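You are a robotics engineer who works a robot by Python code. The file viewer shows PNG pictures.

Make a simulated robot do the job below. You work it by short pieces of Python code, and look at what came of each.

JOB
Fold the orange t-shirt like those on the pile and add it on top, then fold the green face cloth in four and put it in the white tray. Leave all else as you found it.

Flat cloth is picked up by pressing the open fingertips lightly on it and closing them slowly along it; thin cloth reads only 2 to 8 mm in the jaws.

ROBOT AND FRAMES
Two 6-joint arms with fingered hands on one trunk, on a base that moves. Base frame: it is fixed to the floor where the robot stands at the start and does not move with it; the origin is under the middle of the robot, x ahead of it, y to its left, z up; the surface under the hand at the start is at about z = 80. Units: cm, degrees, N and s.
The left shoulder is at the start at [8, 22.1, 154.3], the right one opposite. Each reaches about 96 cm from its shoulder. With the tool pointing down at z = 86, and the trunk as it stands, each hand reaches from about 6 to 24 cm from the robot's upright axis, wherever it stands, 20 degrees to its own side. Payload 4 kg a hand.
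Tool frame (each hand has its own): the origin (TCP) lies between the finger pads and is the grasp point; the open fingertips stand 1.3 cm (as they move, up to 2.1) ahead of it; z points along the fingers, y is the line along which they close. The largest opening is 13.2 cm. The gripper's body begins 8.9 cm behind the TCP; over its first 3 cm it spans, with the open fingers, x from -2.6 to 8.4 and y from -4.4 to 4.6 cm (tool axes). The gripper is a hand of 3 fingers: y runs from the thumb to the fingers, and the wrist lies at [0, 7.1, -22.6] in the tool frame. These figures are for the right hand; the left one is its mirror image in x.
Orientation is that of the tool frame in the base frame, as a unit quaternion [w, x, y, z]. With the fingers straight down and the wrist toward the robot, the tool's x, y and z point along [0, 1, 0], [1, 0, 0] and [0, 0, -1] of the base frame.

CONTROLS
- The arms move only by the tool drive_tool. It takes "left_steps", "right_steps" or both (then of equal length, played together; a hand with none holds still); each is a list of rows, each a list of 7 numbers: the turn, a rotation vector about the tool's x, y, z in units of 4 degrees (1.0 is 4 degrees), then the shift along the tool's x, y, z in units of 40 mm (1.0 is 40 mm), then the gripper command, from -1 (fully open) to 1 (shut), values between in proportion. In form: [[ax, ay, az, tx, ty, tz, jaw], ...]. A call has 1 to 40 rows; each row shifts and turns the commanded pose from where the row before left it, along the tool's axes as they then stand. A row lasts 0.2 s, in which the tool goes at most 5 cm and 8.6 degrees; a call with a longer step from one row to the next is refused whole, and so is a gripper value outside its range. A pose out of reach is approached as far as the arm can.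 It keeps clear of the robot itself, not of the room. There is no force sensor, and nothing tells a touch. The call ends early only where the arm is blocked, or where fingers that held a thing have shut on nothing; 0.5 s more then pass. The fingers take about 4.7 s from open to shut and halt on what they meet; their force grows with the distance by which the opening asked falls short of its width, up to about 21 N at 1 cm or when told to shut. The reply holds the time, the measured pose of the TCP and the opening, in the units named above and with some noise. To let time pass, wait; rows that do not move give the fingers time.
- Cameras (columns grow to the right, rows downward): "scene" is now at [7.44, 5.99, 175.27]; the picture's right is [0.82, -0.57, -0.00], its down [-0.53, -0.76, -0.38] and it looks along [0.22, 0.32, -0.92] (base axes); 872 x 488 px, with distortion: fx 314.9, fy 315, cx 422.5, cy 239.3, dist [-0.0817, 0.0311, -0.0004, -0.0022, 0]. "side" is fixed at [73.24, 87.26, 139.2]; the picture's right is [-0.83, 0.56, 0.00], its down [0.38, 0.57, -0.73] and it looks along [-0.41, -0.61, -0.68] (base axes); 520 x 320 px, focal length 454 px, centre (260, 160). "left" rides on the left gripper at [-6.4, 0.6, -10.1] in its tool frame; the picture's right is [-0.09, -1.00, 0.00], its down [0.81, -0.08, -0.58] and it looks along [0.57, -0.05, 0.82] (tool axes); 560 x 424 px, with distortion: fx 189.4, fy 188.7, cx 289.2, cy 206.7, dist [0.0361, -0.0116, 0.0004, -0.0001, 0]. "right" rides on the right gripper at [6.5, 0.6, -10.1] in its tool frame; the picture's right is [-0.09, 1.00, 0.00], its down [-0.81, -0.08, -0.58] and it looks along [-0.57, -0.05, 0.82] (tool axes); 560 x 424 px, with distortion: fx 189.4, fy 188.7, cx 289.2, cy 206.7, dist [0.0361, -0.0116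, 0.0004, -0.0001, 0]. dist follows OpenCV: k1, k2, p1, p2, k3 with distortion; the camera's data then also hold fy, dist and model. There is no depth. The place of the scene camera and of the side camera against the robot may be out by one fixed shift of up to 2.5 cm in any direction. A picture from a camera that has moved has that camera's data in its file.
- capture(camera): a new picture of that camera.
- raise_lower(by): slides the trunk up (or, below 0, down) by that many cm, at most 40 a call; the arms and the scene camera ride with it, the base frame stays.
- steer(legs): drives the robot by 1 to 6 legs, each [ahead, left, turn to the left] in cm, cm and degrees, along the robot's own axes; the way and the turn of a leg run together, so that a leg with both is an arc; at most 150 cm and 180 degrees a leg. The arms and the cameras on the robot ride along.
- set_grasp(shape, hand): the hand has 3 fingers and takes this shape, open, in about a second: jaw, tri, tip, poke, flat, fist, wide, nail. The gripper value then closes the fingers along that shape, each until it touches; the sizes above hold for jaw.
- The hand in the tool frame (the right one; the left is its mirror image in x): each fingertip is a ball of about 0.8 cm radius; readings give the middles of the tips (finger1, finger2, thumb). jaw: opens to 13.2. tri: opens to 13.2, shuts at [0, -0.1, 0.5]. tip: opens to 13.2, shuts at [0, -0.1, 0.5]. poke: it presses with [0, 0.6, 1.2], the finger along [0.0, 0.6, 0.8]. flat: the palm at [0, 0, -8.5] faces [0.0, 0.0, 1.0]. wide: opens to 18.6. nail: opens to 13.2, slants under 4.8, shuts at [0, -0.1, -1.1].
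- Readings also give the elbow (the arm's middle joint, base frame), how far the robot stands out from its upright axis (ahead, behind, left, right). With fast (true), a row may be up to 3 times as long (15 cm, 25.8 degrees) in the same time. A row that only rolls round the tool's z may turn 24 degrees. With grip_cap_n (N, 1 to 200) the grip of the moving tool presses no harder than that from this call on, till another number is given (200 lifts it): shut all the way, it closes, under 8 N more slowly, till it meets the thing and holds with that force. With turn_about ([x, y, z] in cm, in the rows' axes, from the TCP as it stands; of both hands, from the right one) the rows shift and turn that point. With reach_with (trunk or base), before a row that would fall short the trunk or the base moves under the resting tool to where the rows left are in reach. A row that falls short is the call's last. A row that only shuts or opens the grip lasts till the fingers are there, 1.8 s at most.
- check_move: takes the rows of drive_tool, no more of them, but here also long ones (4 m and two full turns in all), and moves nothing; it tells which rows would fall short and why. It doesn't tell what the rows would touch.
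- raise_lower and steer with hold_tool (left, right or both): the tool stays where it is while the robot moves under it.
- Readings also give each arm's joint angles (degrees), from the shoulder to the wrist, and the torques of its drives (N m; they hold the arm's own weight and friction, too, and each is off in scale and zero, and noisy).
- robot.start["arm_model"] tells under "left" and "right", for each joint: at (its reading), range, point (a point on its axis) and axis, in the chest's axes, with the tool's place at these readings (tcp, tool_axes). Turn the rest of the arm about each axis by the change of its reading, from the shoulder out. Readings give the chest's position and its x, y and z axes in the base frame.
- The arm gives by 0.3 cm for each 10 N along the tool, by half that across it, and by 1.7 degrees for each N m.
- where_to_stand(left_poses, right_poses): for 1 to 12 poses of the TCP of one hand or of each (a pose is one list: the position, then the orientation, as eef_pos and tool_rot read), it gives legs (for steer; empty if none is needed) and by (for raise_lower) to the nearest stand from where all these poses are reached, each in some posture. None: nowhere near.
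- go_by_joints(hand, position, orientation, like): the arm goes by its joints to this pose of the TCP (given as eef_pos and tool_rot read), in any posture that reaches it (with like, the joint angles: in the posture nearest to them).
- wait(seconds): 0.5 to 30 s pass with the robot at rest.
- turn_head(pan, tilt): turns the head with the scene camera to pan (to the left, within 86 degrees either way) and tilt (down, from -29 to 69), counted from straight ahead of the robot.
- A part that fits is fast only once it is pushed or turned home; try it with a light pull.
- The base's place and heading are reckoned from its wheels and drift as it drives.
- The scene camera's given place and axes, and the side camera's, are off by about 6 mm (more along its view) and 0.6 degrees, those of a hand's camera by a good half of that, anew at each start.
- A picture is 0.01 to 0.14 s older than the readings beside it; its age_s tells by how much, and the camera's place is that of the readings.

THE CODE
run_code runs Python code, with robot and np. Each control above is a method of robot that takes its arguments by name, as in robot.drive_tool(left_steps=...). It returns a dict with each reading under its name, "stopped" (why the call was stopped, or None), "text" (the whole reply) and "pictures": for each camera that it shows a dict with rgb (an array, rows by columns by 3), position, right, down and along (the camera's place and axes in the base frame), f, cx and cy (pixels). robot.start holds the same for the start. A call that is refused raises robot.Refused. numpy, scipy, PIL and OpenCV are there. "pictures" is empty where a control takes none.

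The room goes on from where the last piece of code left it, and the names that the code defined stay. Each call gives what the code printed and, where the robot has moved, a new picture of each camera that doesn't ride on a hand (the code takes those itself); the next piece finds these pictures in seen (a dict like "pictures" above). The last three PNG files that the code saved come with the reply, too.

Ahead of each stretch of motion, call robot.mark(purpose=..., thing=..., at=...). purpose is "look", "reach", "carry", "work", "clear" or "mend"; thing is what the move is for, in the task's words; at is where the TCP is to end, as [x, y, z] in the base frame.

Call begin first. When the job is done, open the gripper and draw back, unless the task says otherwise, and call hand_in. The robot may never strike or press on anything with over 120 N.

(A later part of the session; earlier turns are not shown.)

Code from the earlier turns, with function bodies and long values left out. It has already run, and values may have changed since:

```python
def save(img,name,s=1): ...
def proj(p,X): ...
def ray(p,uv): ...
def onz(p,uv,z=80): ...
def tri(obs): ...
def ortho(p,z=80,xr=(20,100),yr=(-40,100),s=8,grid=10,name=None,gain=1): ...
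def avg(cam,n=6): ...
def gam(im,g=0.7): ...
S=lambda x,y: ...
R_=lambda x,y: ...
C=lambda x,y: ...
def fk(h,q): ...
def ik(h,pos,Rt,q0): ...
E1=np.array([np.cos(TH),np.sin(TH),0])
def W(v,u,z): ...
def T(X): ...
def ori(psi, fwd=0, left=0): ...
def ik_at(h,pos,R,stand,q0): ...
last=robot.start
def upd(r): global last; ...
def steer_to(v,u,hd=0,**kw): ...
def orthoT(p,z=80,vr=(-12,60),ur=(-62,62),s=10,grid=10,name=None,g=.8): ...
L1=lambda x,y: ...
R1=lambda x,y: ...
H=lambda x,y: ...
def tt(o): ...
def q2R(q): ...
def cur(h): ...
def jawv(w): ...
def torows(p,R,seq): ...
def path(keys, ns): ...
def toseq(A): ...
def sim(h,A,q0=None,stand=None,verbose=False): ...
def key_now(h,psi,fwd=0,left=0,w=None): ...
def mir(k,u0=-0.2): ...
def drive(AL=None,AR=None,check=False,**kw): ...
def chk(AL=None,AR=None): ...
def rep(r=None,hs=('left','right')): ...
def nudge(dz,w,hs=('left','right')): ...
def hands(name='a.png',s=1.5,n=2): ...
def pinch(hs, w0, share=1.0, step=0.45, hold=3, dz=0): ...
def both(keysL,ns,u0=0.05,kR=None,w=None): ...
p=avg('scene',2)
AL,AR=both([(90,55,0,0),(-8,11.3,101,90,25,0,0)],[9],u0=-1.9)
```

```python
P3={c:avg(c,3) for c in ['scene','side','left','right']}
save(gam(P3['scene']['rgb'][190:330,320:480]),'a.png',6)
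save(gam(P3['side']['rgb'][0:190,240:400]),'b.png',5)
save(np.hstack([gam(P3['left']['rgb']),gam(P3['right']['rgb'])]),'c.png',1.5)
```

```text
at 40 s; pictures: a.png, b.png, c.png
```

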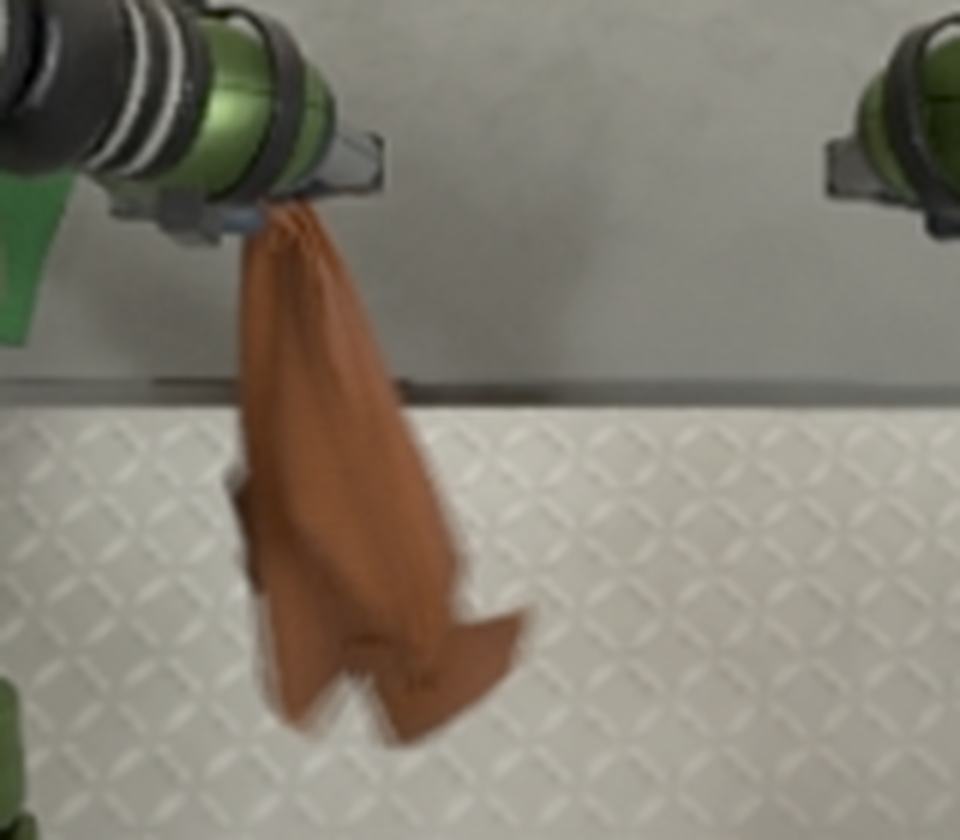

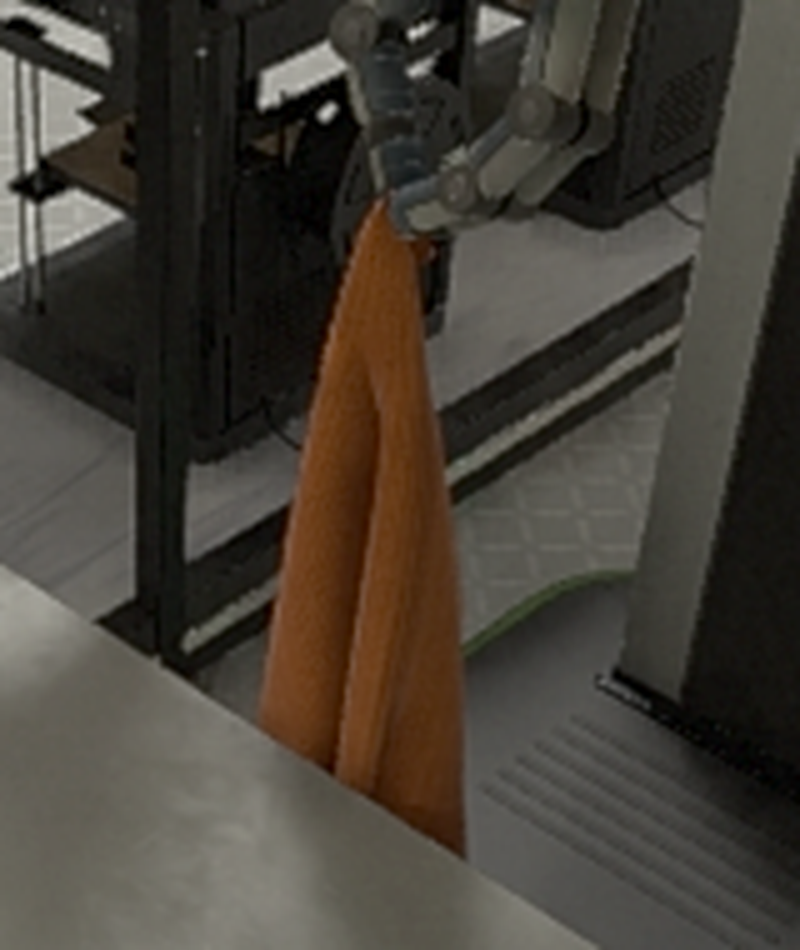

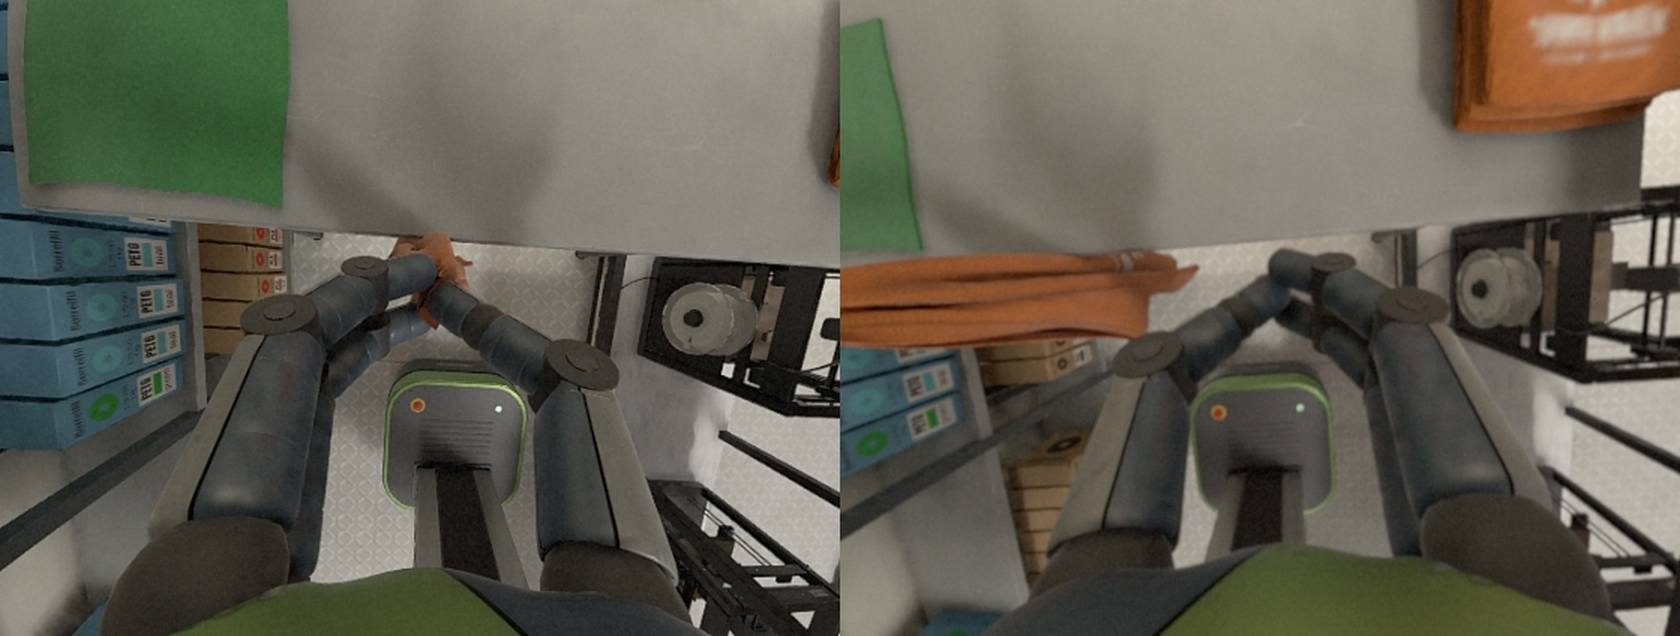

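```python
robot.mark(purpose='mend',thing='orange t-shirt',at=W(-11,9,142).tolist())
AL=path([key_now('left',90,27,0,0),(-11.5,11,106,90,33,0,0),(-11.5,10,121,90,55,0,0)],[6,12])
AR=path([key_now('right',-90,27,0,0),(-10,-17,101,-90,30,0,3),(-12,-20,98,-90,35,0,7)],[6,12])
sim('left',AL);sim('right',AR)
drive(AL,AR)
upd(robot.raise_lower(by=21)); rep()
```

```text
left max err 0.0 max step 2.3 qmin [  -3.   11.    0.  120.   39. -103.  100.] qmax [  -0.   18.    0.  144.   41. -102.  102.]
right max err 0.0 max step 0.9 qmin [ -5.   1.   0. 118.  38. -99.  89.] qmax [  2.  13.   0. 125.  41. -91. 102.]
left at [-11.59   9.97 121.05] err [-0.09 -0.03  0.05] ang 0.4 w 0.86 tips [[-1.3, 0.72, 0.26], [1.23, 0.57, 0.31], [-0.01, -0.67, -0.05]] tq [0.55, 11.3, 0.81, 3.41, 0.1, 1.08, -0.26]
right at [-12.09 -20.    98.07] err [-0.09  0.    0.07] ang 0.2 w 7.01 tips [[1.13, 4.32, 0.48], [-1.16, 4.29, 0.44], [0.02, -4.38, 0.35]] tq [1.07, 10.26, -0.27, 6.27, 0.3, 0.17, -0.05]
l [-11.5    9.98 141.97] w 0.86 tipz [ 0.26  0.31 -0.05] tipy [ 0.72  0.57 -0.67] tq [ 0.71 11.64  0.81  3.03  0.26  0.93 -0.15]
r [-11.98 -20.06 118.95] w 7.01 tipz [0.48 0.44 0.35] tipy [ 4.32  4.29 -4.38] tq [ 0.82 10.89 -0.25  6.47  0.31  0.02 -0.01]
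at 48 s; pictures: scene, side
```

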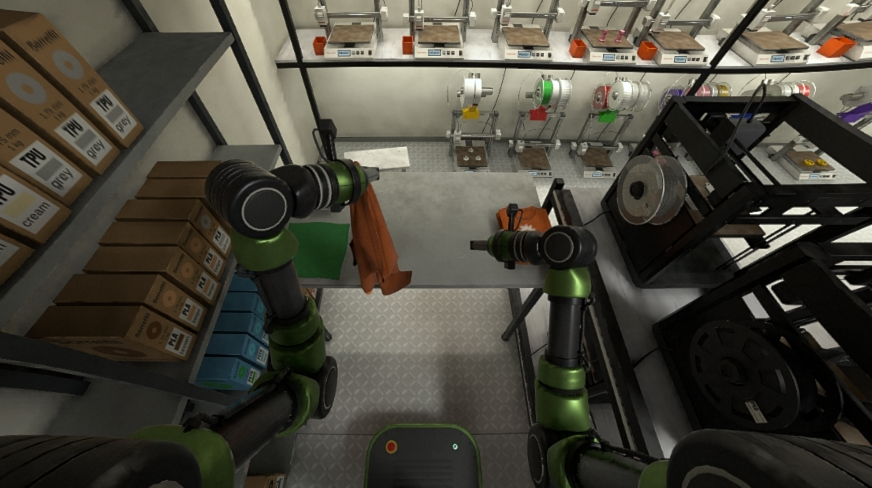

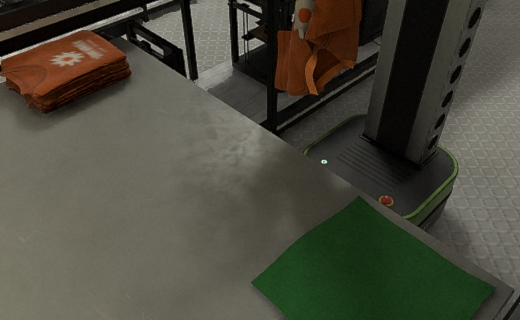

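```python
P3={c:avg(c,1) for c in ['scene','side','right']}
for uv in [(300,95),(277,90),(340,75)]:
    d=ray(P3['side'],uv)[0]; o=P3['side']['position']; 
    for v in (-8,-11.5): 
        t=(v-T(o)[0])/(d@E1); print(uv,T(o+t*d))
save(gam(P3['scene']['rgb'][160:310,320:440]),'a.png',6)
save(gam(P3['side']['rgb'][0:110,250:390]),'b.png',6)
save(gam(P3['right']['rgb']),'c.png',2)
```

```text
(300, 95) [-8.    7.49 89.52]
(300, 95) [-11.5    4.5   86.32]
(277, 90) [-8.    1.41 87.64]
(277, 90) [-11.5   -1.97  84.32]
(340, 75) [-8.   15.89 97.81]
(340, 75) [-11.5   13.45  95.15]
at 48 s; pictures: a.png, b.png, c.png
```

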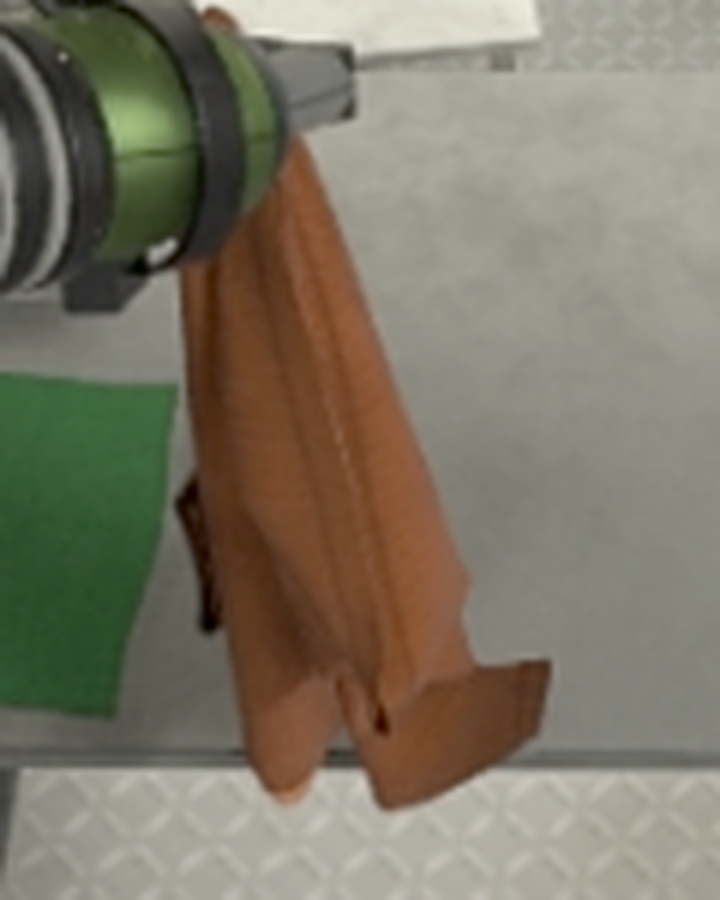

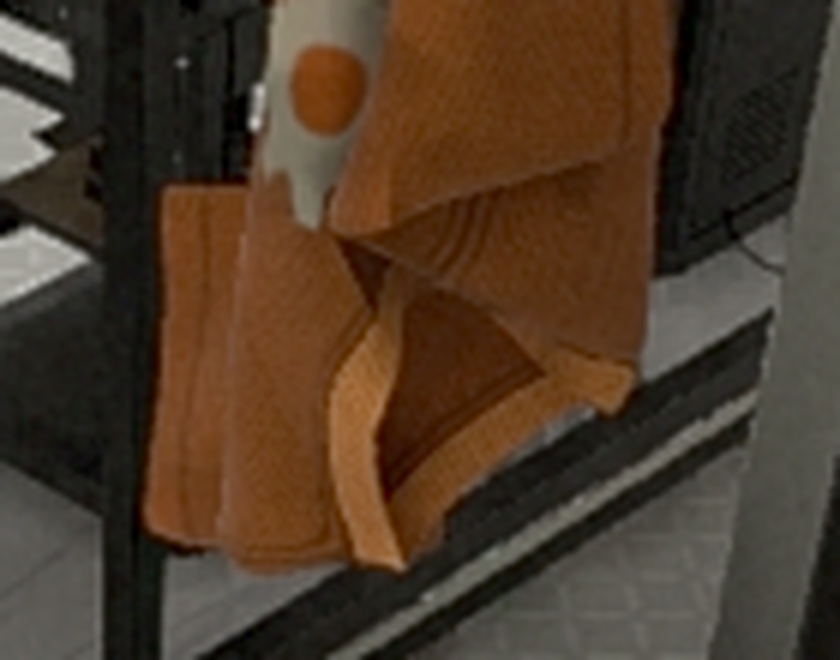

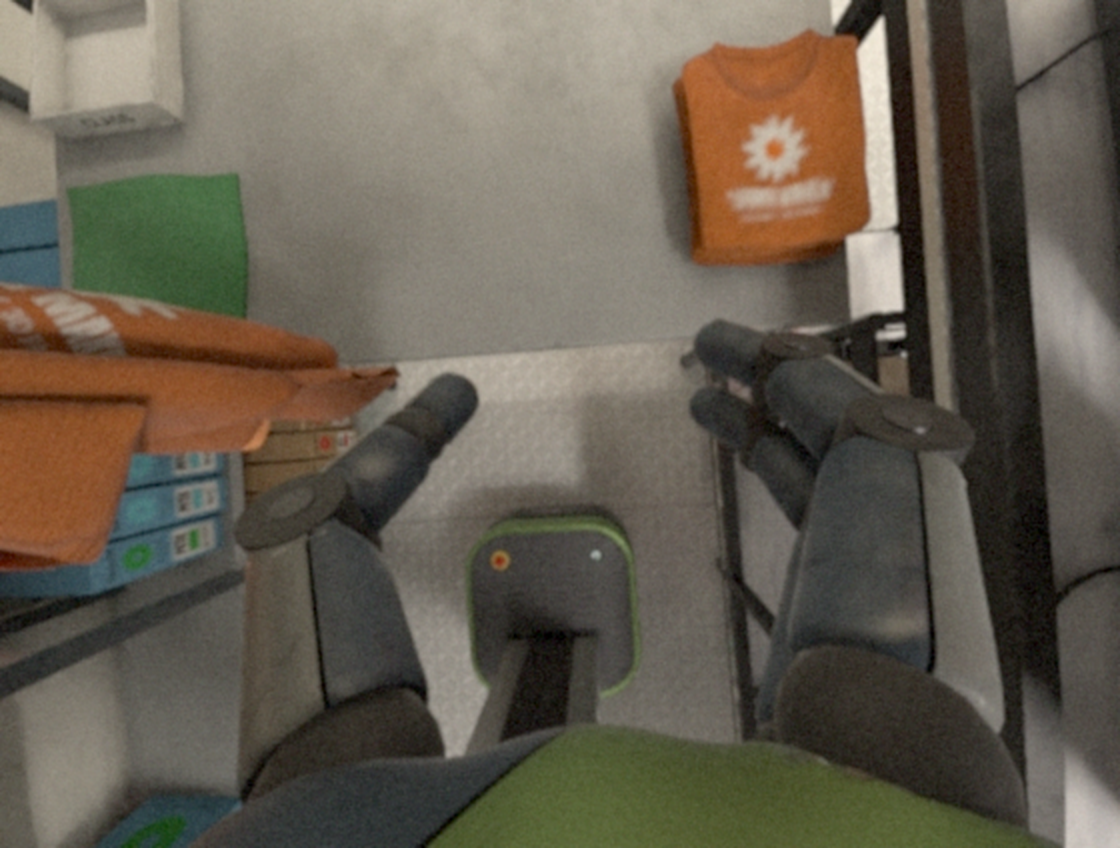

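```python
sc=lambda x,y:[320+x/6-.42,160+y/6-.42]
print('corner',tt([(P3['scene'],sc(385,732)),(P3['right'],H(100,562))]))
print('side kink',tt([(P3['scene'],sc(468,590)),(P3['right'],H(145,405))]))
print('collar pt',tt([(P3['scene'],sc(290,800)),(P3['right'],H(262,440)),(P3['side'],[250+625/6,395/6])]))
print('sleeve',tt([(P3['scene'],sc(550,660)),(P3['side'],[250+162/6,187/6])]))
# epipolar help: points of the scene ray seen in the right camera
for nm,uv in [('corner',sc(385,732)),('kink',sc(468,590)),('hem',sc(345,470))]:
    d=ray(P3['scene'],uv)[0];o=P3['scene']['position']
    for z in (120,115,110,105,100):
        X=o+d*(z-o[2])/d[2]; print(nm,T(X),proj(P3['right'],X)*2)
save(gam(P3['right']['rgb'][120:320,0:220]),'c.png',5)
```

```text
corner (array([-18.86,   6.4 , 111.41]), [0.31, 0.31])
side kink (array([-11.  ,   3.54, 110.75]), [0.81, 0.81])
collar pt (array([-14.11,  13.17,  95.06]), [0.46, 1.4, 1.25])
sleeve (array([-8.97,  0.04, 99.44]), [0.02, 0.02])
corner [-23.57   5.02 120.  ] [379378.4 377813.4]
corner [-21.     5.72 115.  ] [ 26.06 641.54]
corner [-18.44   6.43 110.  ] [136.02 547.75]
corner [-15.87   7.13 105.  ] [209.84 486.96]
corner [-13.3    7.83 100.  ] [260.93 445.25]
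kink [-17.55   2.33 120.  ] [-92.69 615.06]
kink [-14.49   2.81 115.  ] [ 71.16 494.19]
kink [-11.43   3.29 110.  ] [178.97 422.81]
kink [ -8.37   3.77 105.  ] [247.89 378.01]
kink [ -5.31   4.25 100.  ] [295.05 347.41]
hem [-12.03   7.47 120.  ] [379378.4 377813.4]
hem [ -8.52   8.38 115.  ] [-45.08 370.94]
hem [ -5.01   9.28 110.  ] [ 72.53 320.4 ]
hem [ -1.5   10.18 105.  ] [152.52 288.74]
hem [  2.01  11.08 100.  ] [208.48 267.15]
at 48 s; pictures: c.png
```

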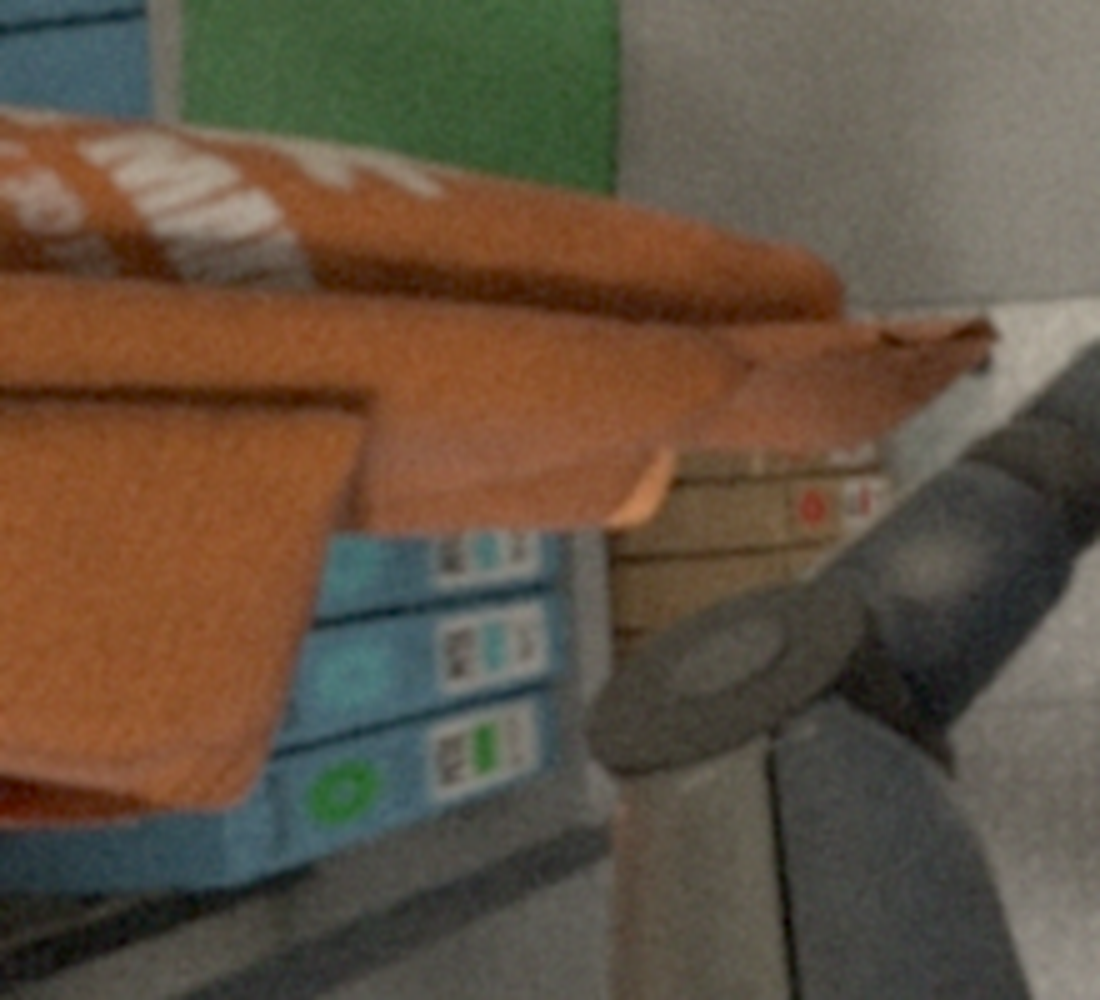

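```python
AL=path([key_now('left',90,55,0,0),(-9,10,142,90,55,0,0),(3,10,142,90,55,0,0),(5.5,10,142,90,55,0,0)],[5,12,5])
AR=path([key_now('right',-90,35,0,7),(-13,-14,117,-93,48,-3,6),(-12,2,115,-98,72,-10,5),(-10,6.5,114.5,-100,76,-13,5)],[5,12,5])
sim('left',AL);o=sim('right',AR); print(o[-1][3]); chk(AL,AR)
```

```text
left max err 0.0 max step 2.2 qmin [  -3.   18.    0.  112.   39. -102.   91.] qmax [ -2.  33.   0. 143.  39. -90. 101.]
right max err 0.0 max step 6.6 qmin [-48. -12.   0.  92. -51. -86.  86.] qmax [  0.   2.   0. 126.  39. -22. 150.]
[[-59.19 -25.91 168.62]
 [-59.18 -25.9  158.26]
 [-58.97 -25.65 147.02]
 [-55.93 -22.26 120.89]
 [-48.44 -13.97 117.87]
 [-32.87   3.24 119.51]
 [-26.96   6.79 118.33]]
left n 22 max turn 0.4 max shift 1.2
right n 22 max turn 3.1 max shift 1.4
every row is in reach
at 48 s; pictures: scene, side
```

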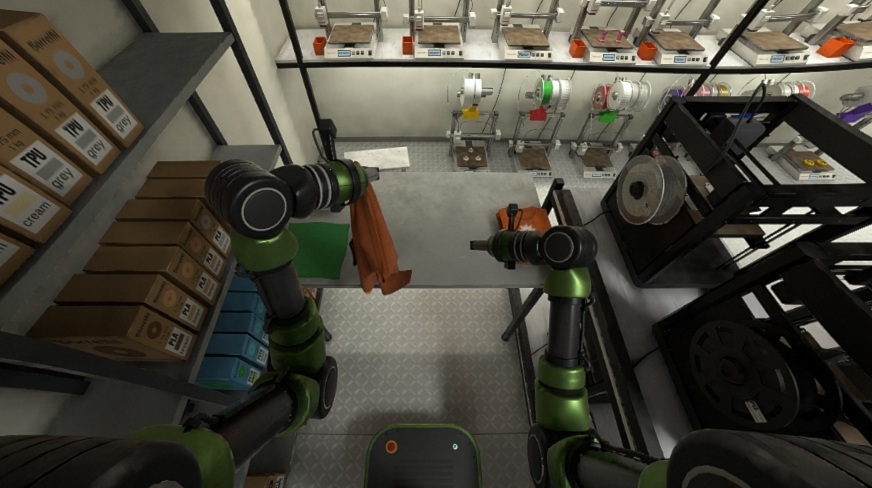

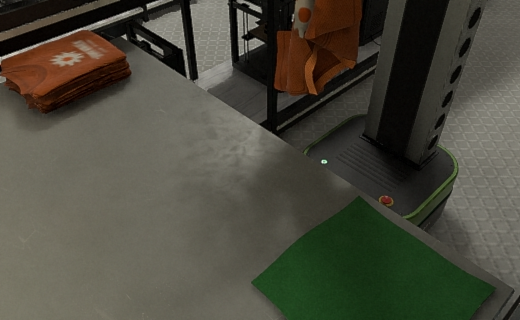

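```python
robot.mark(purpose='mend',thing='orange t-shirt',at=W(-10,6.5,114.5).tolist())
drive(AL,AR)
upd(robot.wait(seconds=2))
P3={c:avg(c,1) for c in ['right','scene','side']}
save(gam(P3['scene']['rgb'][130:300,320:460]),'a.png',5)
save(gam(P3['right']['rgb']),'c.png',2)
```

```text
left at [  5.38   9.89 142.08] err [-0.12 -0.11  0.08] ang 0.5 w 0.86 tips [[-1.3, 0.72, 0.26], [1.23, 0.57, 0.31], [-0.01, -0.67, -0.05]] tq [0.57, 17.07, 0.87, 4.74, 0.31, 0.98, -0.23]
right at [ -9.98   6.5  114.54] err [0.02 0.   0.04] ang 0.2 w 4.96 tips [[1.21, 3.29, 0.44], [-1.17, 3.29, 0.69], [-0.03, -3.35, 0.38]] tq [1.53, 12.11, -0.33, 7.57, -0.57, 0.12, -0.12]
at 57 s; pictures: scene, side, a.png, c.png
```

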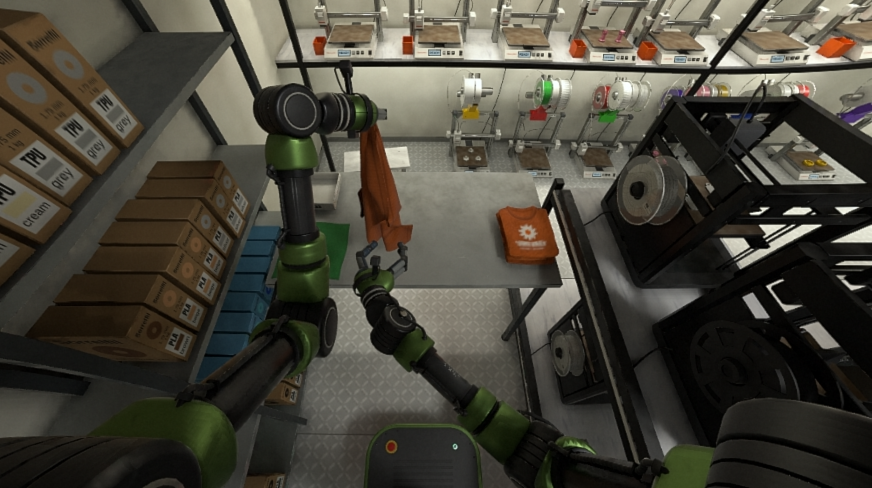

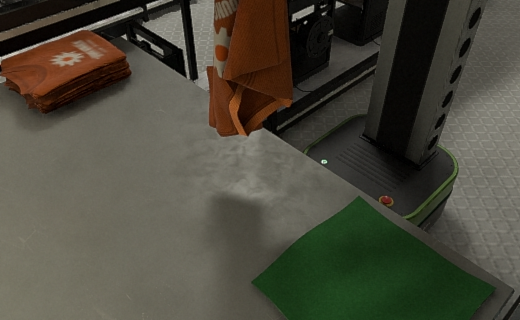

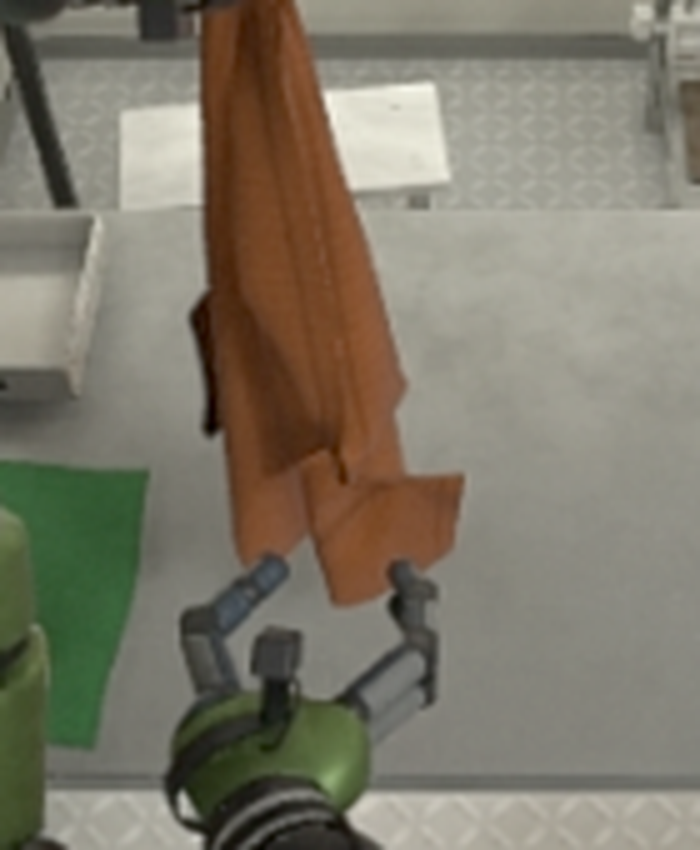

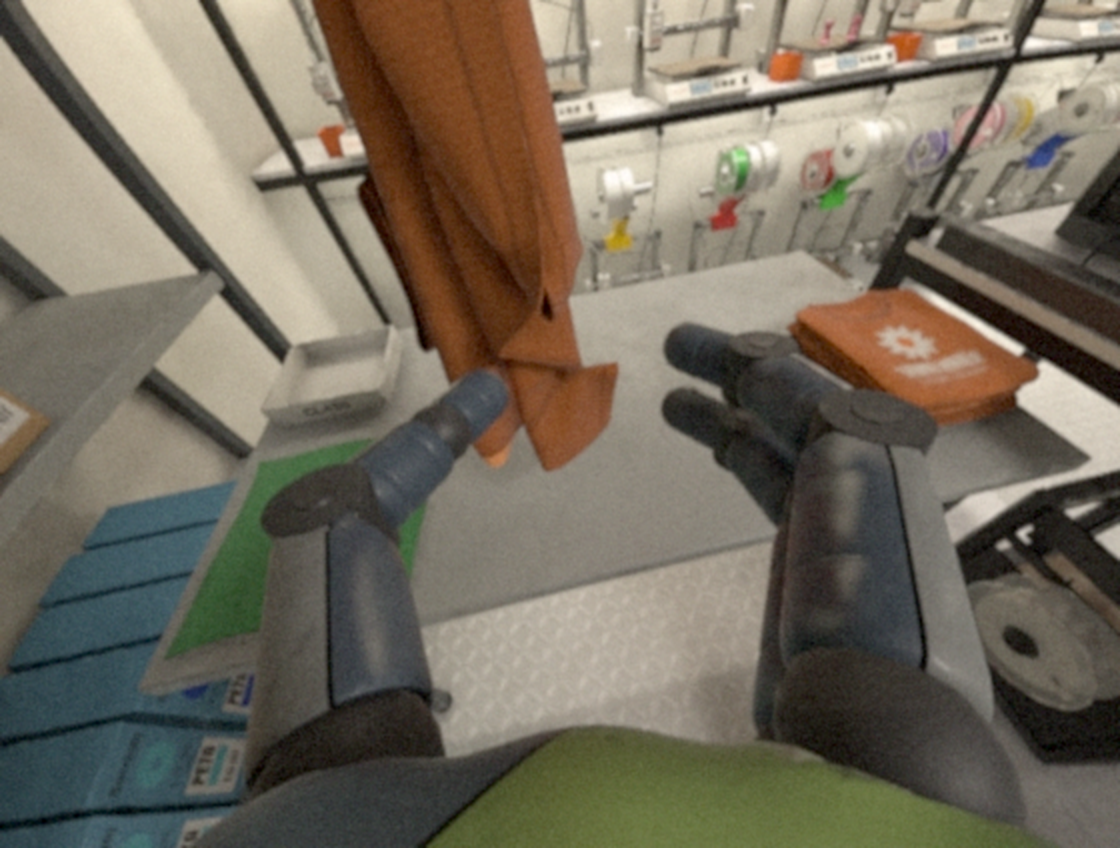

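```python
sc=lambda x,y:[320+x/5-.4,130+y/5-.4]
p,R=cur('right'); tips=p+np.array(last['right_fingertips'])@R.T
print('tips in scene zoom',(proj(P3['scene'],tips)-[320-.4,130-.4])*5,'in hand',proj(P3['right'],tips)*2)
print('corner',tt([(P3['scene'],sc(346,486)),(P3['right'],H(550,321))]))
print('kink',tt([(P3['scene'],sc(408,385)),(P3['right'],H(581,250))]))
print('left fold',tt([(P3['scene'],sc(263,473)),(P3['right'],H(500,358))]))
ims=[]
for i in range(5):
    q=robot.capture(camera='right')['pictures']['right']; ims.append(gam(q['rgb'][40:240,210:340],.6))
save(np.hstack(ims),'a.png',2.6)
```

```text
tips in scene zoom [[389.03 557.11]
 [390.43 587.66]
 [262.8  555.96]] in hand [[680.46 346.23]
 [674.63 406.55]
 [474.36 399.01]]
corner (array([ -3.07,   6.28, 112.8 ]), [0.33, 0.33])
kink (array([  4.67,   3.29, 112.25]), [0.34, 0.34])
left fold (array([  0.44,  10.58, 108.96]), [0.76, 0.76])
at 57 s; pictures: a.png
```

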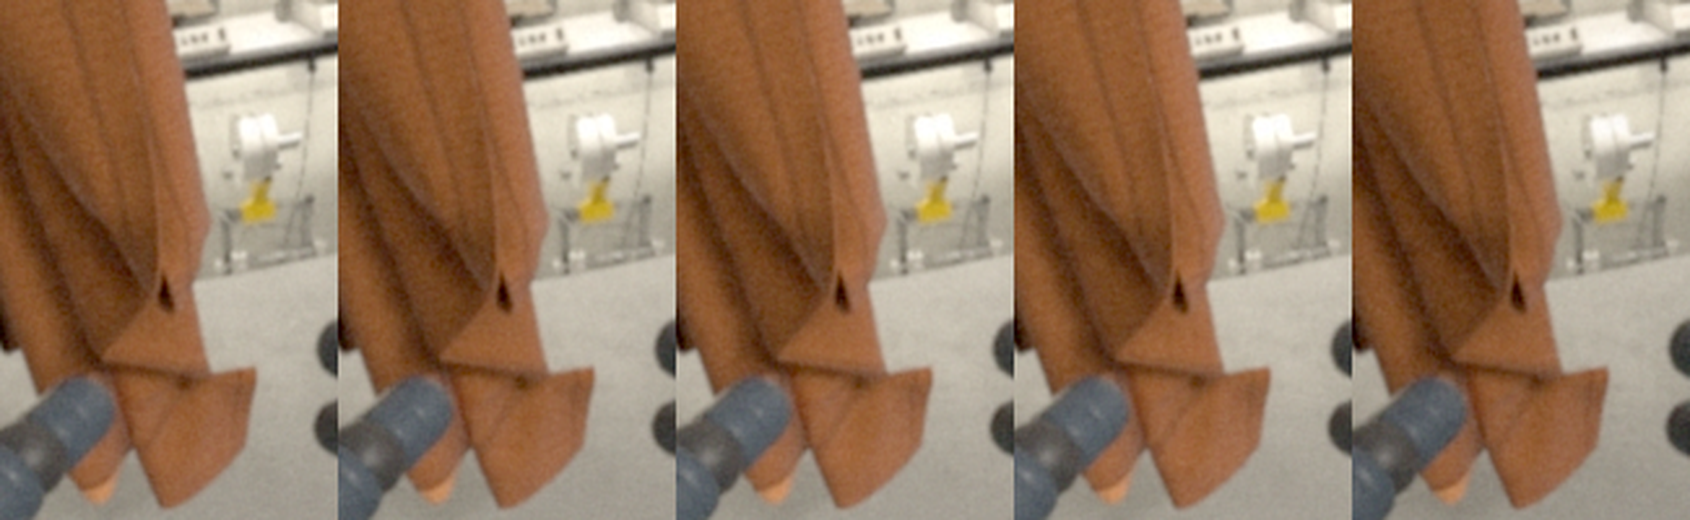

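```python
print('corner',tt([(P3['scene'],sc(346-12.5,486-13.5)),(P3['right'],H(550,321))]))
print('kink',tt([(P3['scene'],sc(408-12.5,385-13.5)),(P3['right'],H(581,250))]))
print('left fold',tt([(P3['scene'],sc(263-12.5,473-13.5)),(P3['right'],H(500,358))]))
d=ray(P3['right'],H(550,321))[0];o=P3['right']['position']
for t in np.arange(16,25,1.5): print(T(o+t*d))
```

```text
corner (array([ -1.99,   6.67, 112.3 ]), [0.13, 0.13])
kink (array([  5.55,   3.61, 112.08]), [0.15, 0.15])
left fold (array([  2.21,  11.23, 107.77]), [1.18, 1.18])
[ -5.03   6.67 114.24]
[ -3.78   6.62 113.42]
[ -2.53   6.57 112.59]
[ -1.27   6.52 111.77]
[ -0.02   6.47 110.95]
[  1.23   6.43 110.12]
at 57 s; pictures: none, as the robot has not moved
```

```python
robot.mark(purpose='mend',thing='orange t-shirt',at=W(0.8,6.0,114.1).tolist())
AR=path([key_now('right',-100,76,-13,5),(-3,6.6,114.4,-100,78,-13,4.6),(0.8,6.0,114.1,-100,79,-13,4.2)],[6,5])
drive(None,AR)
p=avg('right',1); save(gam(p['rgb'],.6),'a.png',2)
```

```text
right at [  0.77   5.94 114.11] err [-0.03 -0.06  0.01] ang 0.4 w 4.1 tips [[1.25, 3.02, 0.61], [-1.23, 2.92, 0.6], [-0.03, -3.01, 0.57]] tq [1.28, 16.59, -0.29, 7.21, -0.46, 0.23, -0.08]
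at 60 s; pictures: scene, side, a.png
```

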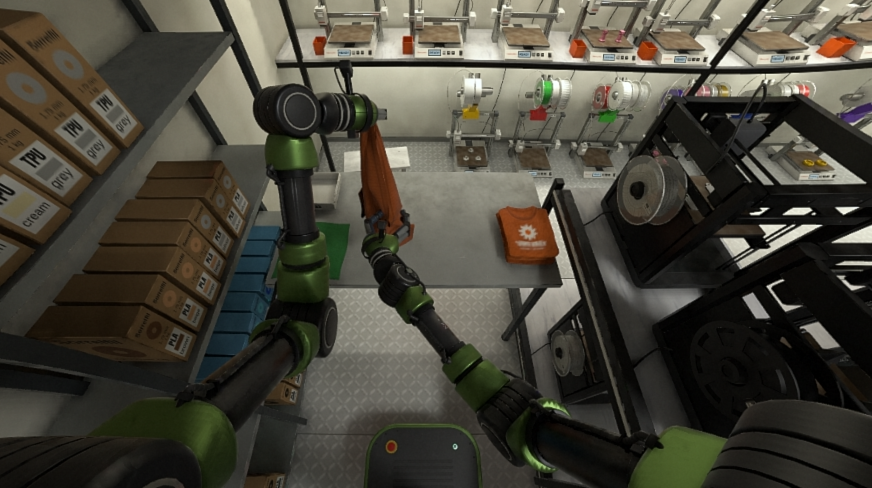

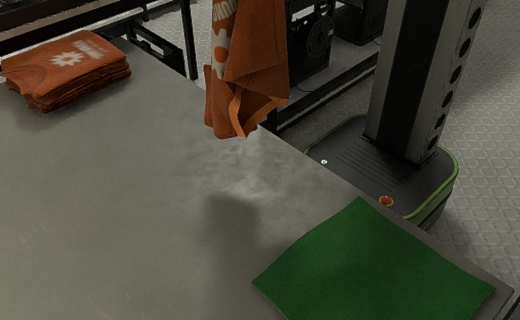

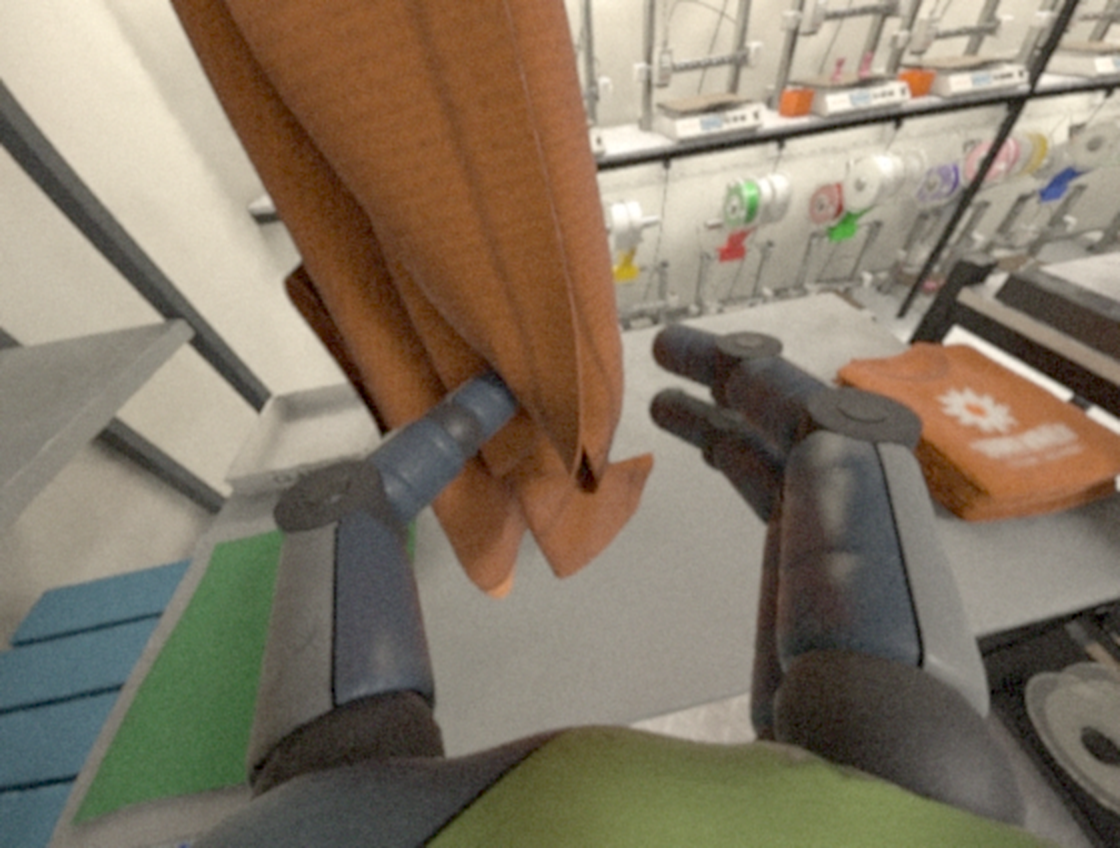

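```python
print(T(onz(p,[H(588,490)],112.2)))
pinch(('right',),4.1,share=0,step=.55,hold=3)
p=avg('right',1); save(gam(p['rgb'],.6),'a.png',2)
```

```text
[[ -1.42   6.16 112.2 ]]
r [  0.76   5.96 114.12] w 0.86 tipz [ 0.31  0.35 -0.04] tipy [ 0.8   0.66 -0.47] tq [ 0.82 15.82 -0.16  7.28 -0.4   0.13 -0.08]
at 64 s; pictures: scene, side, a.png
```

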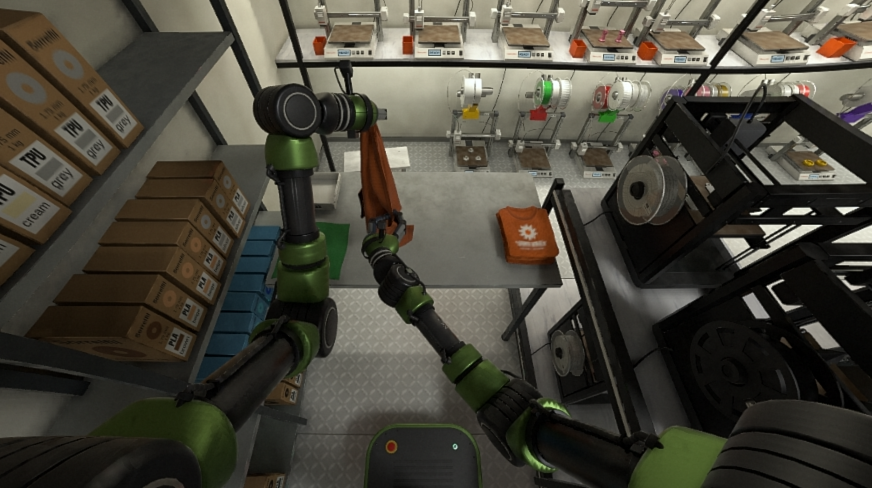

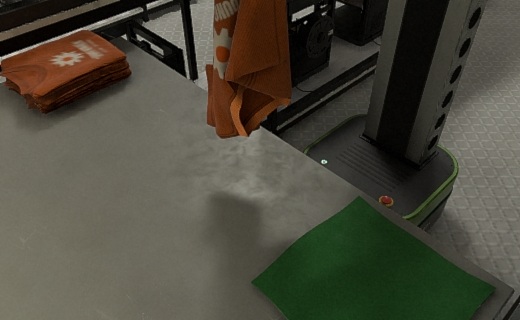

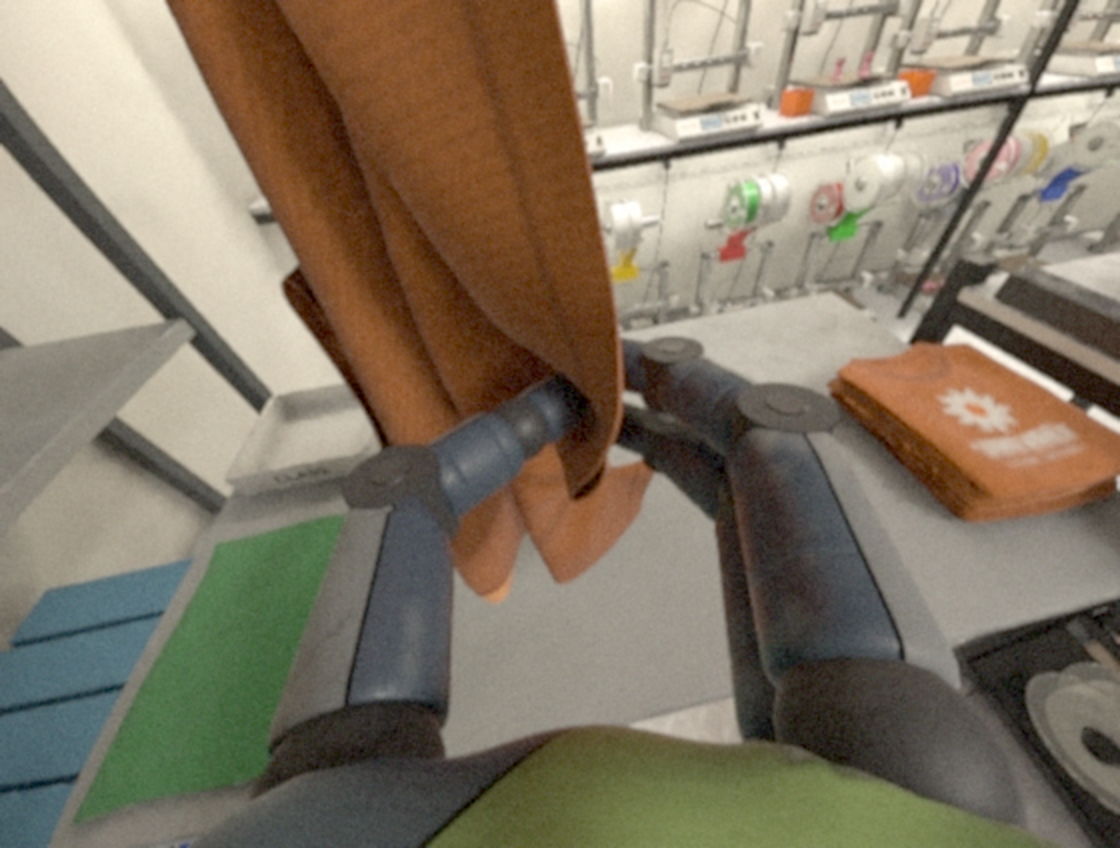

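```python
AL=path([key_now('left',90,55,0,0),(4.5,10.3,141,90,55,0,0),(-1,11.2,139,90,55,0,0),(-9.5,11.5,137,90,55,0,0)],[7,9,10])
AR=path([key_now('right',-100,79,-13,0),(-0.5,-3,118,-92,72,-6,0),(-4,-13,128,-80,62,0,0),(-9.5,-15.5,137,-72,58,0,0)],[7,9,10])
print(np.linalg.norm(AL[:,:3]-AR[:,:3],axis=1))
sim('left',AL);o=sim('right',AR); chk(AL,AR)
```

```text
[28.38 28.13 27.88 27.63 27.4  27.2  27.03 26.88 26.72 26.61 26.56 26.58 26.65 26.74 26.79 26.75 26.67 26.64 26.64 26.68 26.74 26.81 26.88 26.94 26.98 27.  ]
left max err 0.0 max step 1.6 qmin [ -2.  11.   0. 112.  39. -94.  91.] qmax [  0.  33.   0. 139.  40. -89.  93.]
right max err 0.0 max step 25.0 qmin [ -36.    3.    0.   79.  -25. -102.   72.] qmax [ -6.  13.   0. 138.  34. -10. 123.]
left n 26 max turn 0.5 max shift 1.0
right n 26 max turn 1.8 max shift 1.8
every row is in reach
at 64 s; pictures: scene, side
```

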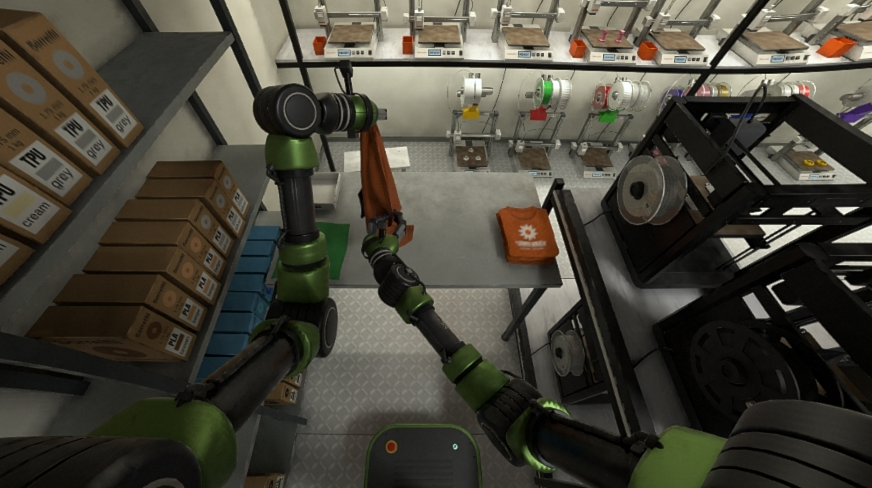

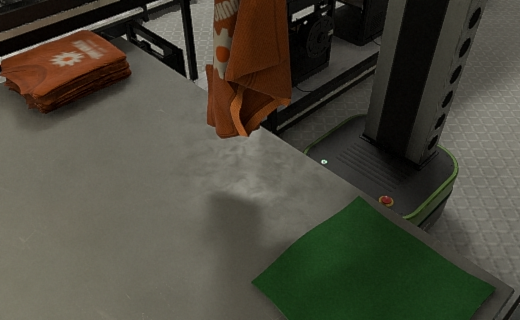

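```python
AR=path([key_now('right',-100,79,-13,0),(-0.5,-3,118,-92,62,-8,0),(-4,-13,128,-80,58,0,0),(-9.5,-15.5,137,-72,58,0,0)],[7,9,10])
o=sim('right',AR)
robot.mark(purpose='mend',thing='orange t-shirt',at=W(-9.5,-15.5,137).tolist())
drive(AL,AR)
p=hands()
p=avg('scene',1); save(gam(p['rgb'][130:400,300:560]),'b.png',3)
```

```text
right max err 0.0 max step 30.0 qmin [ -36.    6.    0.   80.  -20. -102.   77.] qmax [ -6.  13.   0. 138.  34. -13. 119.]
left at [ -9.52  11.39 137.1 ] err [-0.02 -0.11  0.1 ] ang 0.5 w 0.86 tips [[-1.3, 0.72, 0.26], [1.23, 0.57, 0.31], [-0.01, -0.67, -0.05]] tq [0.73, 10.19, 0.89, 4.39, 0.23, 0.81, -0.16]
right at [ -9.39 -15.66 136.89] err [ 0.11 -0.16 -0.11] ang 0.3 w 0.86 tips [[1.12, 0.8, 0.31], [-1.24, 0.66, 0.35], [-0.03, -0.47, -0.04]] tq [0.7, 13.36, -0.12, 4.83, 0.03, 0.3, -0.02]
at 72 s; pictures: scene, side, a.png, b.png
```

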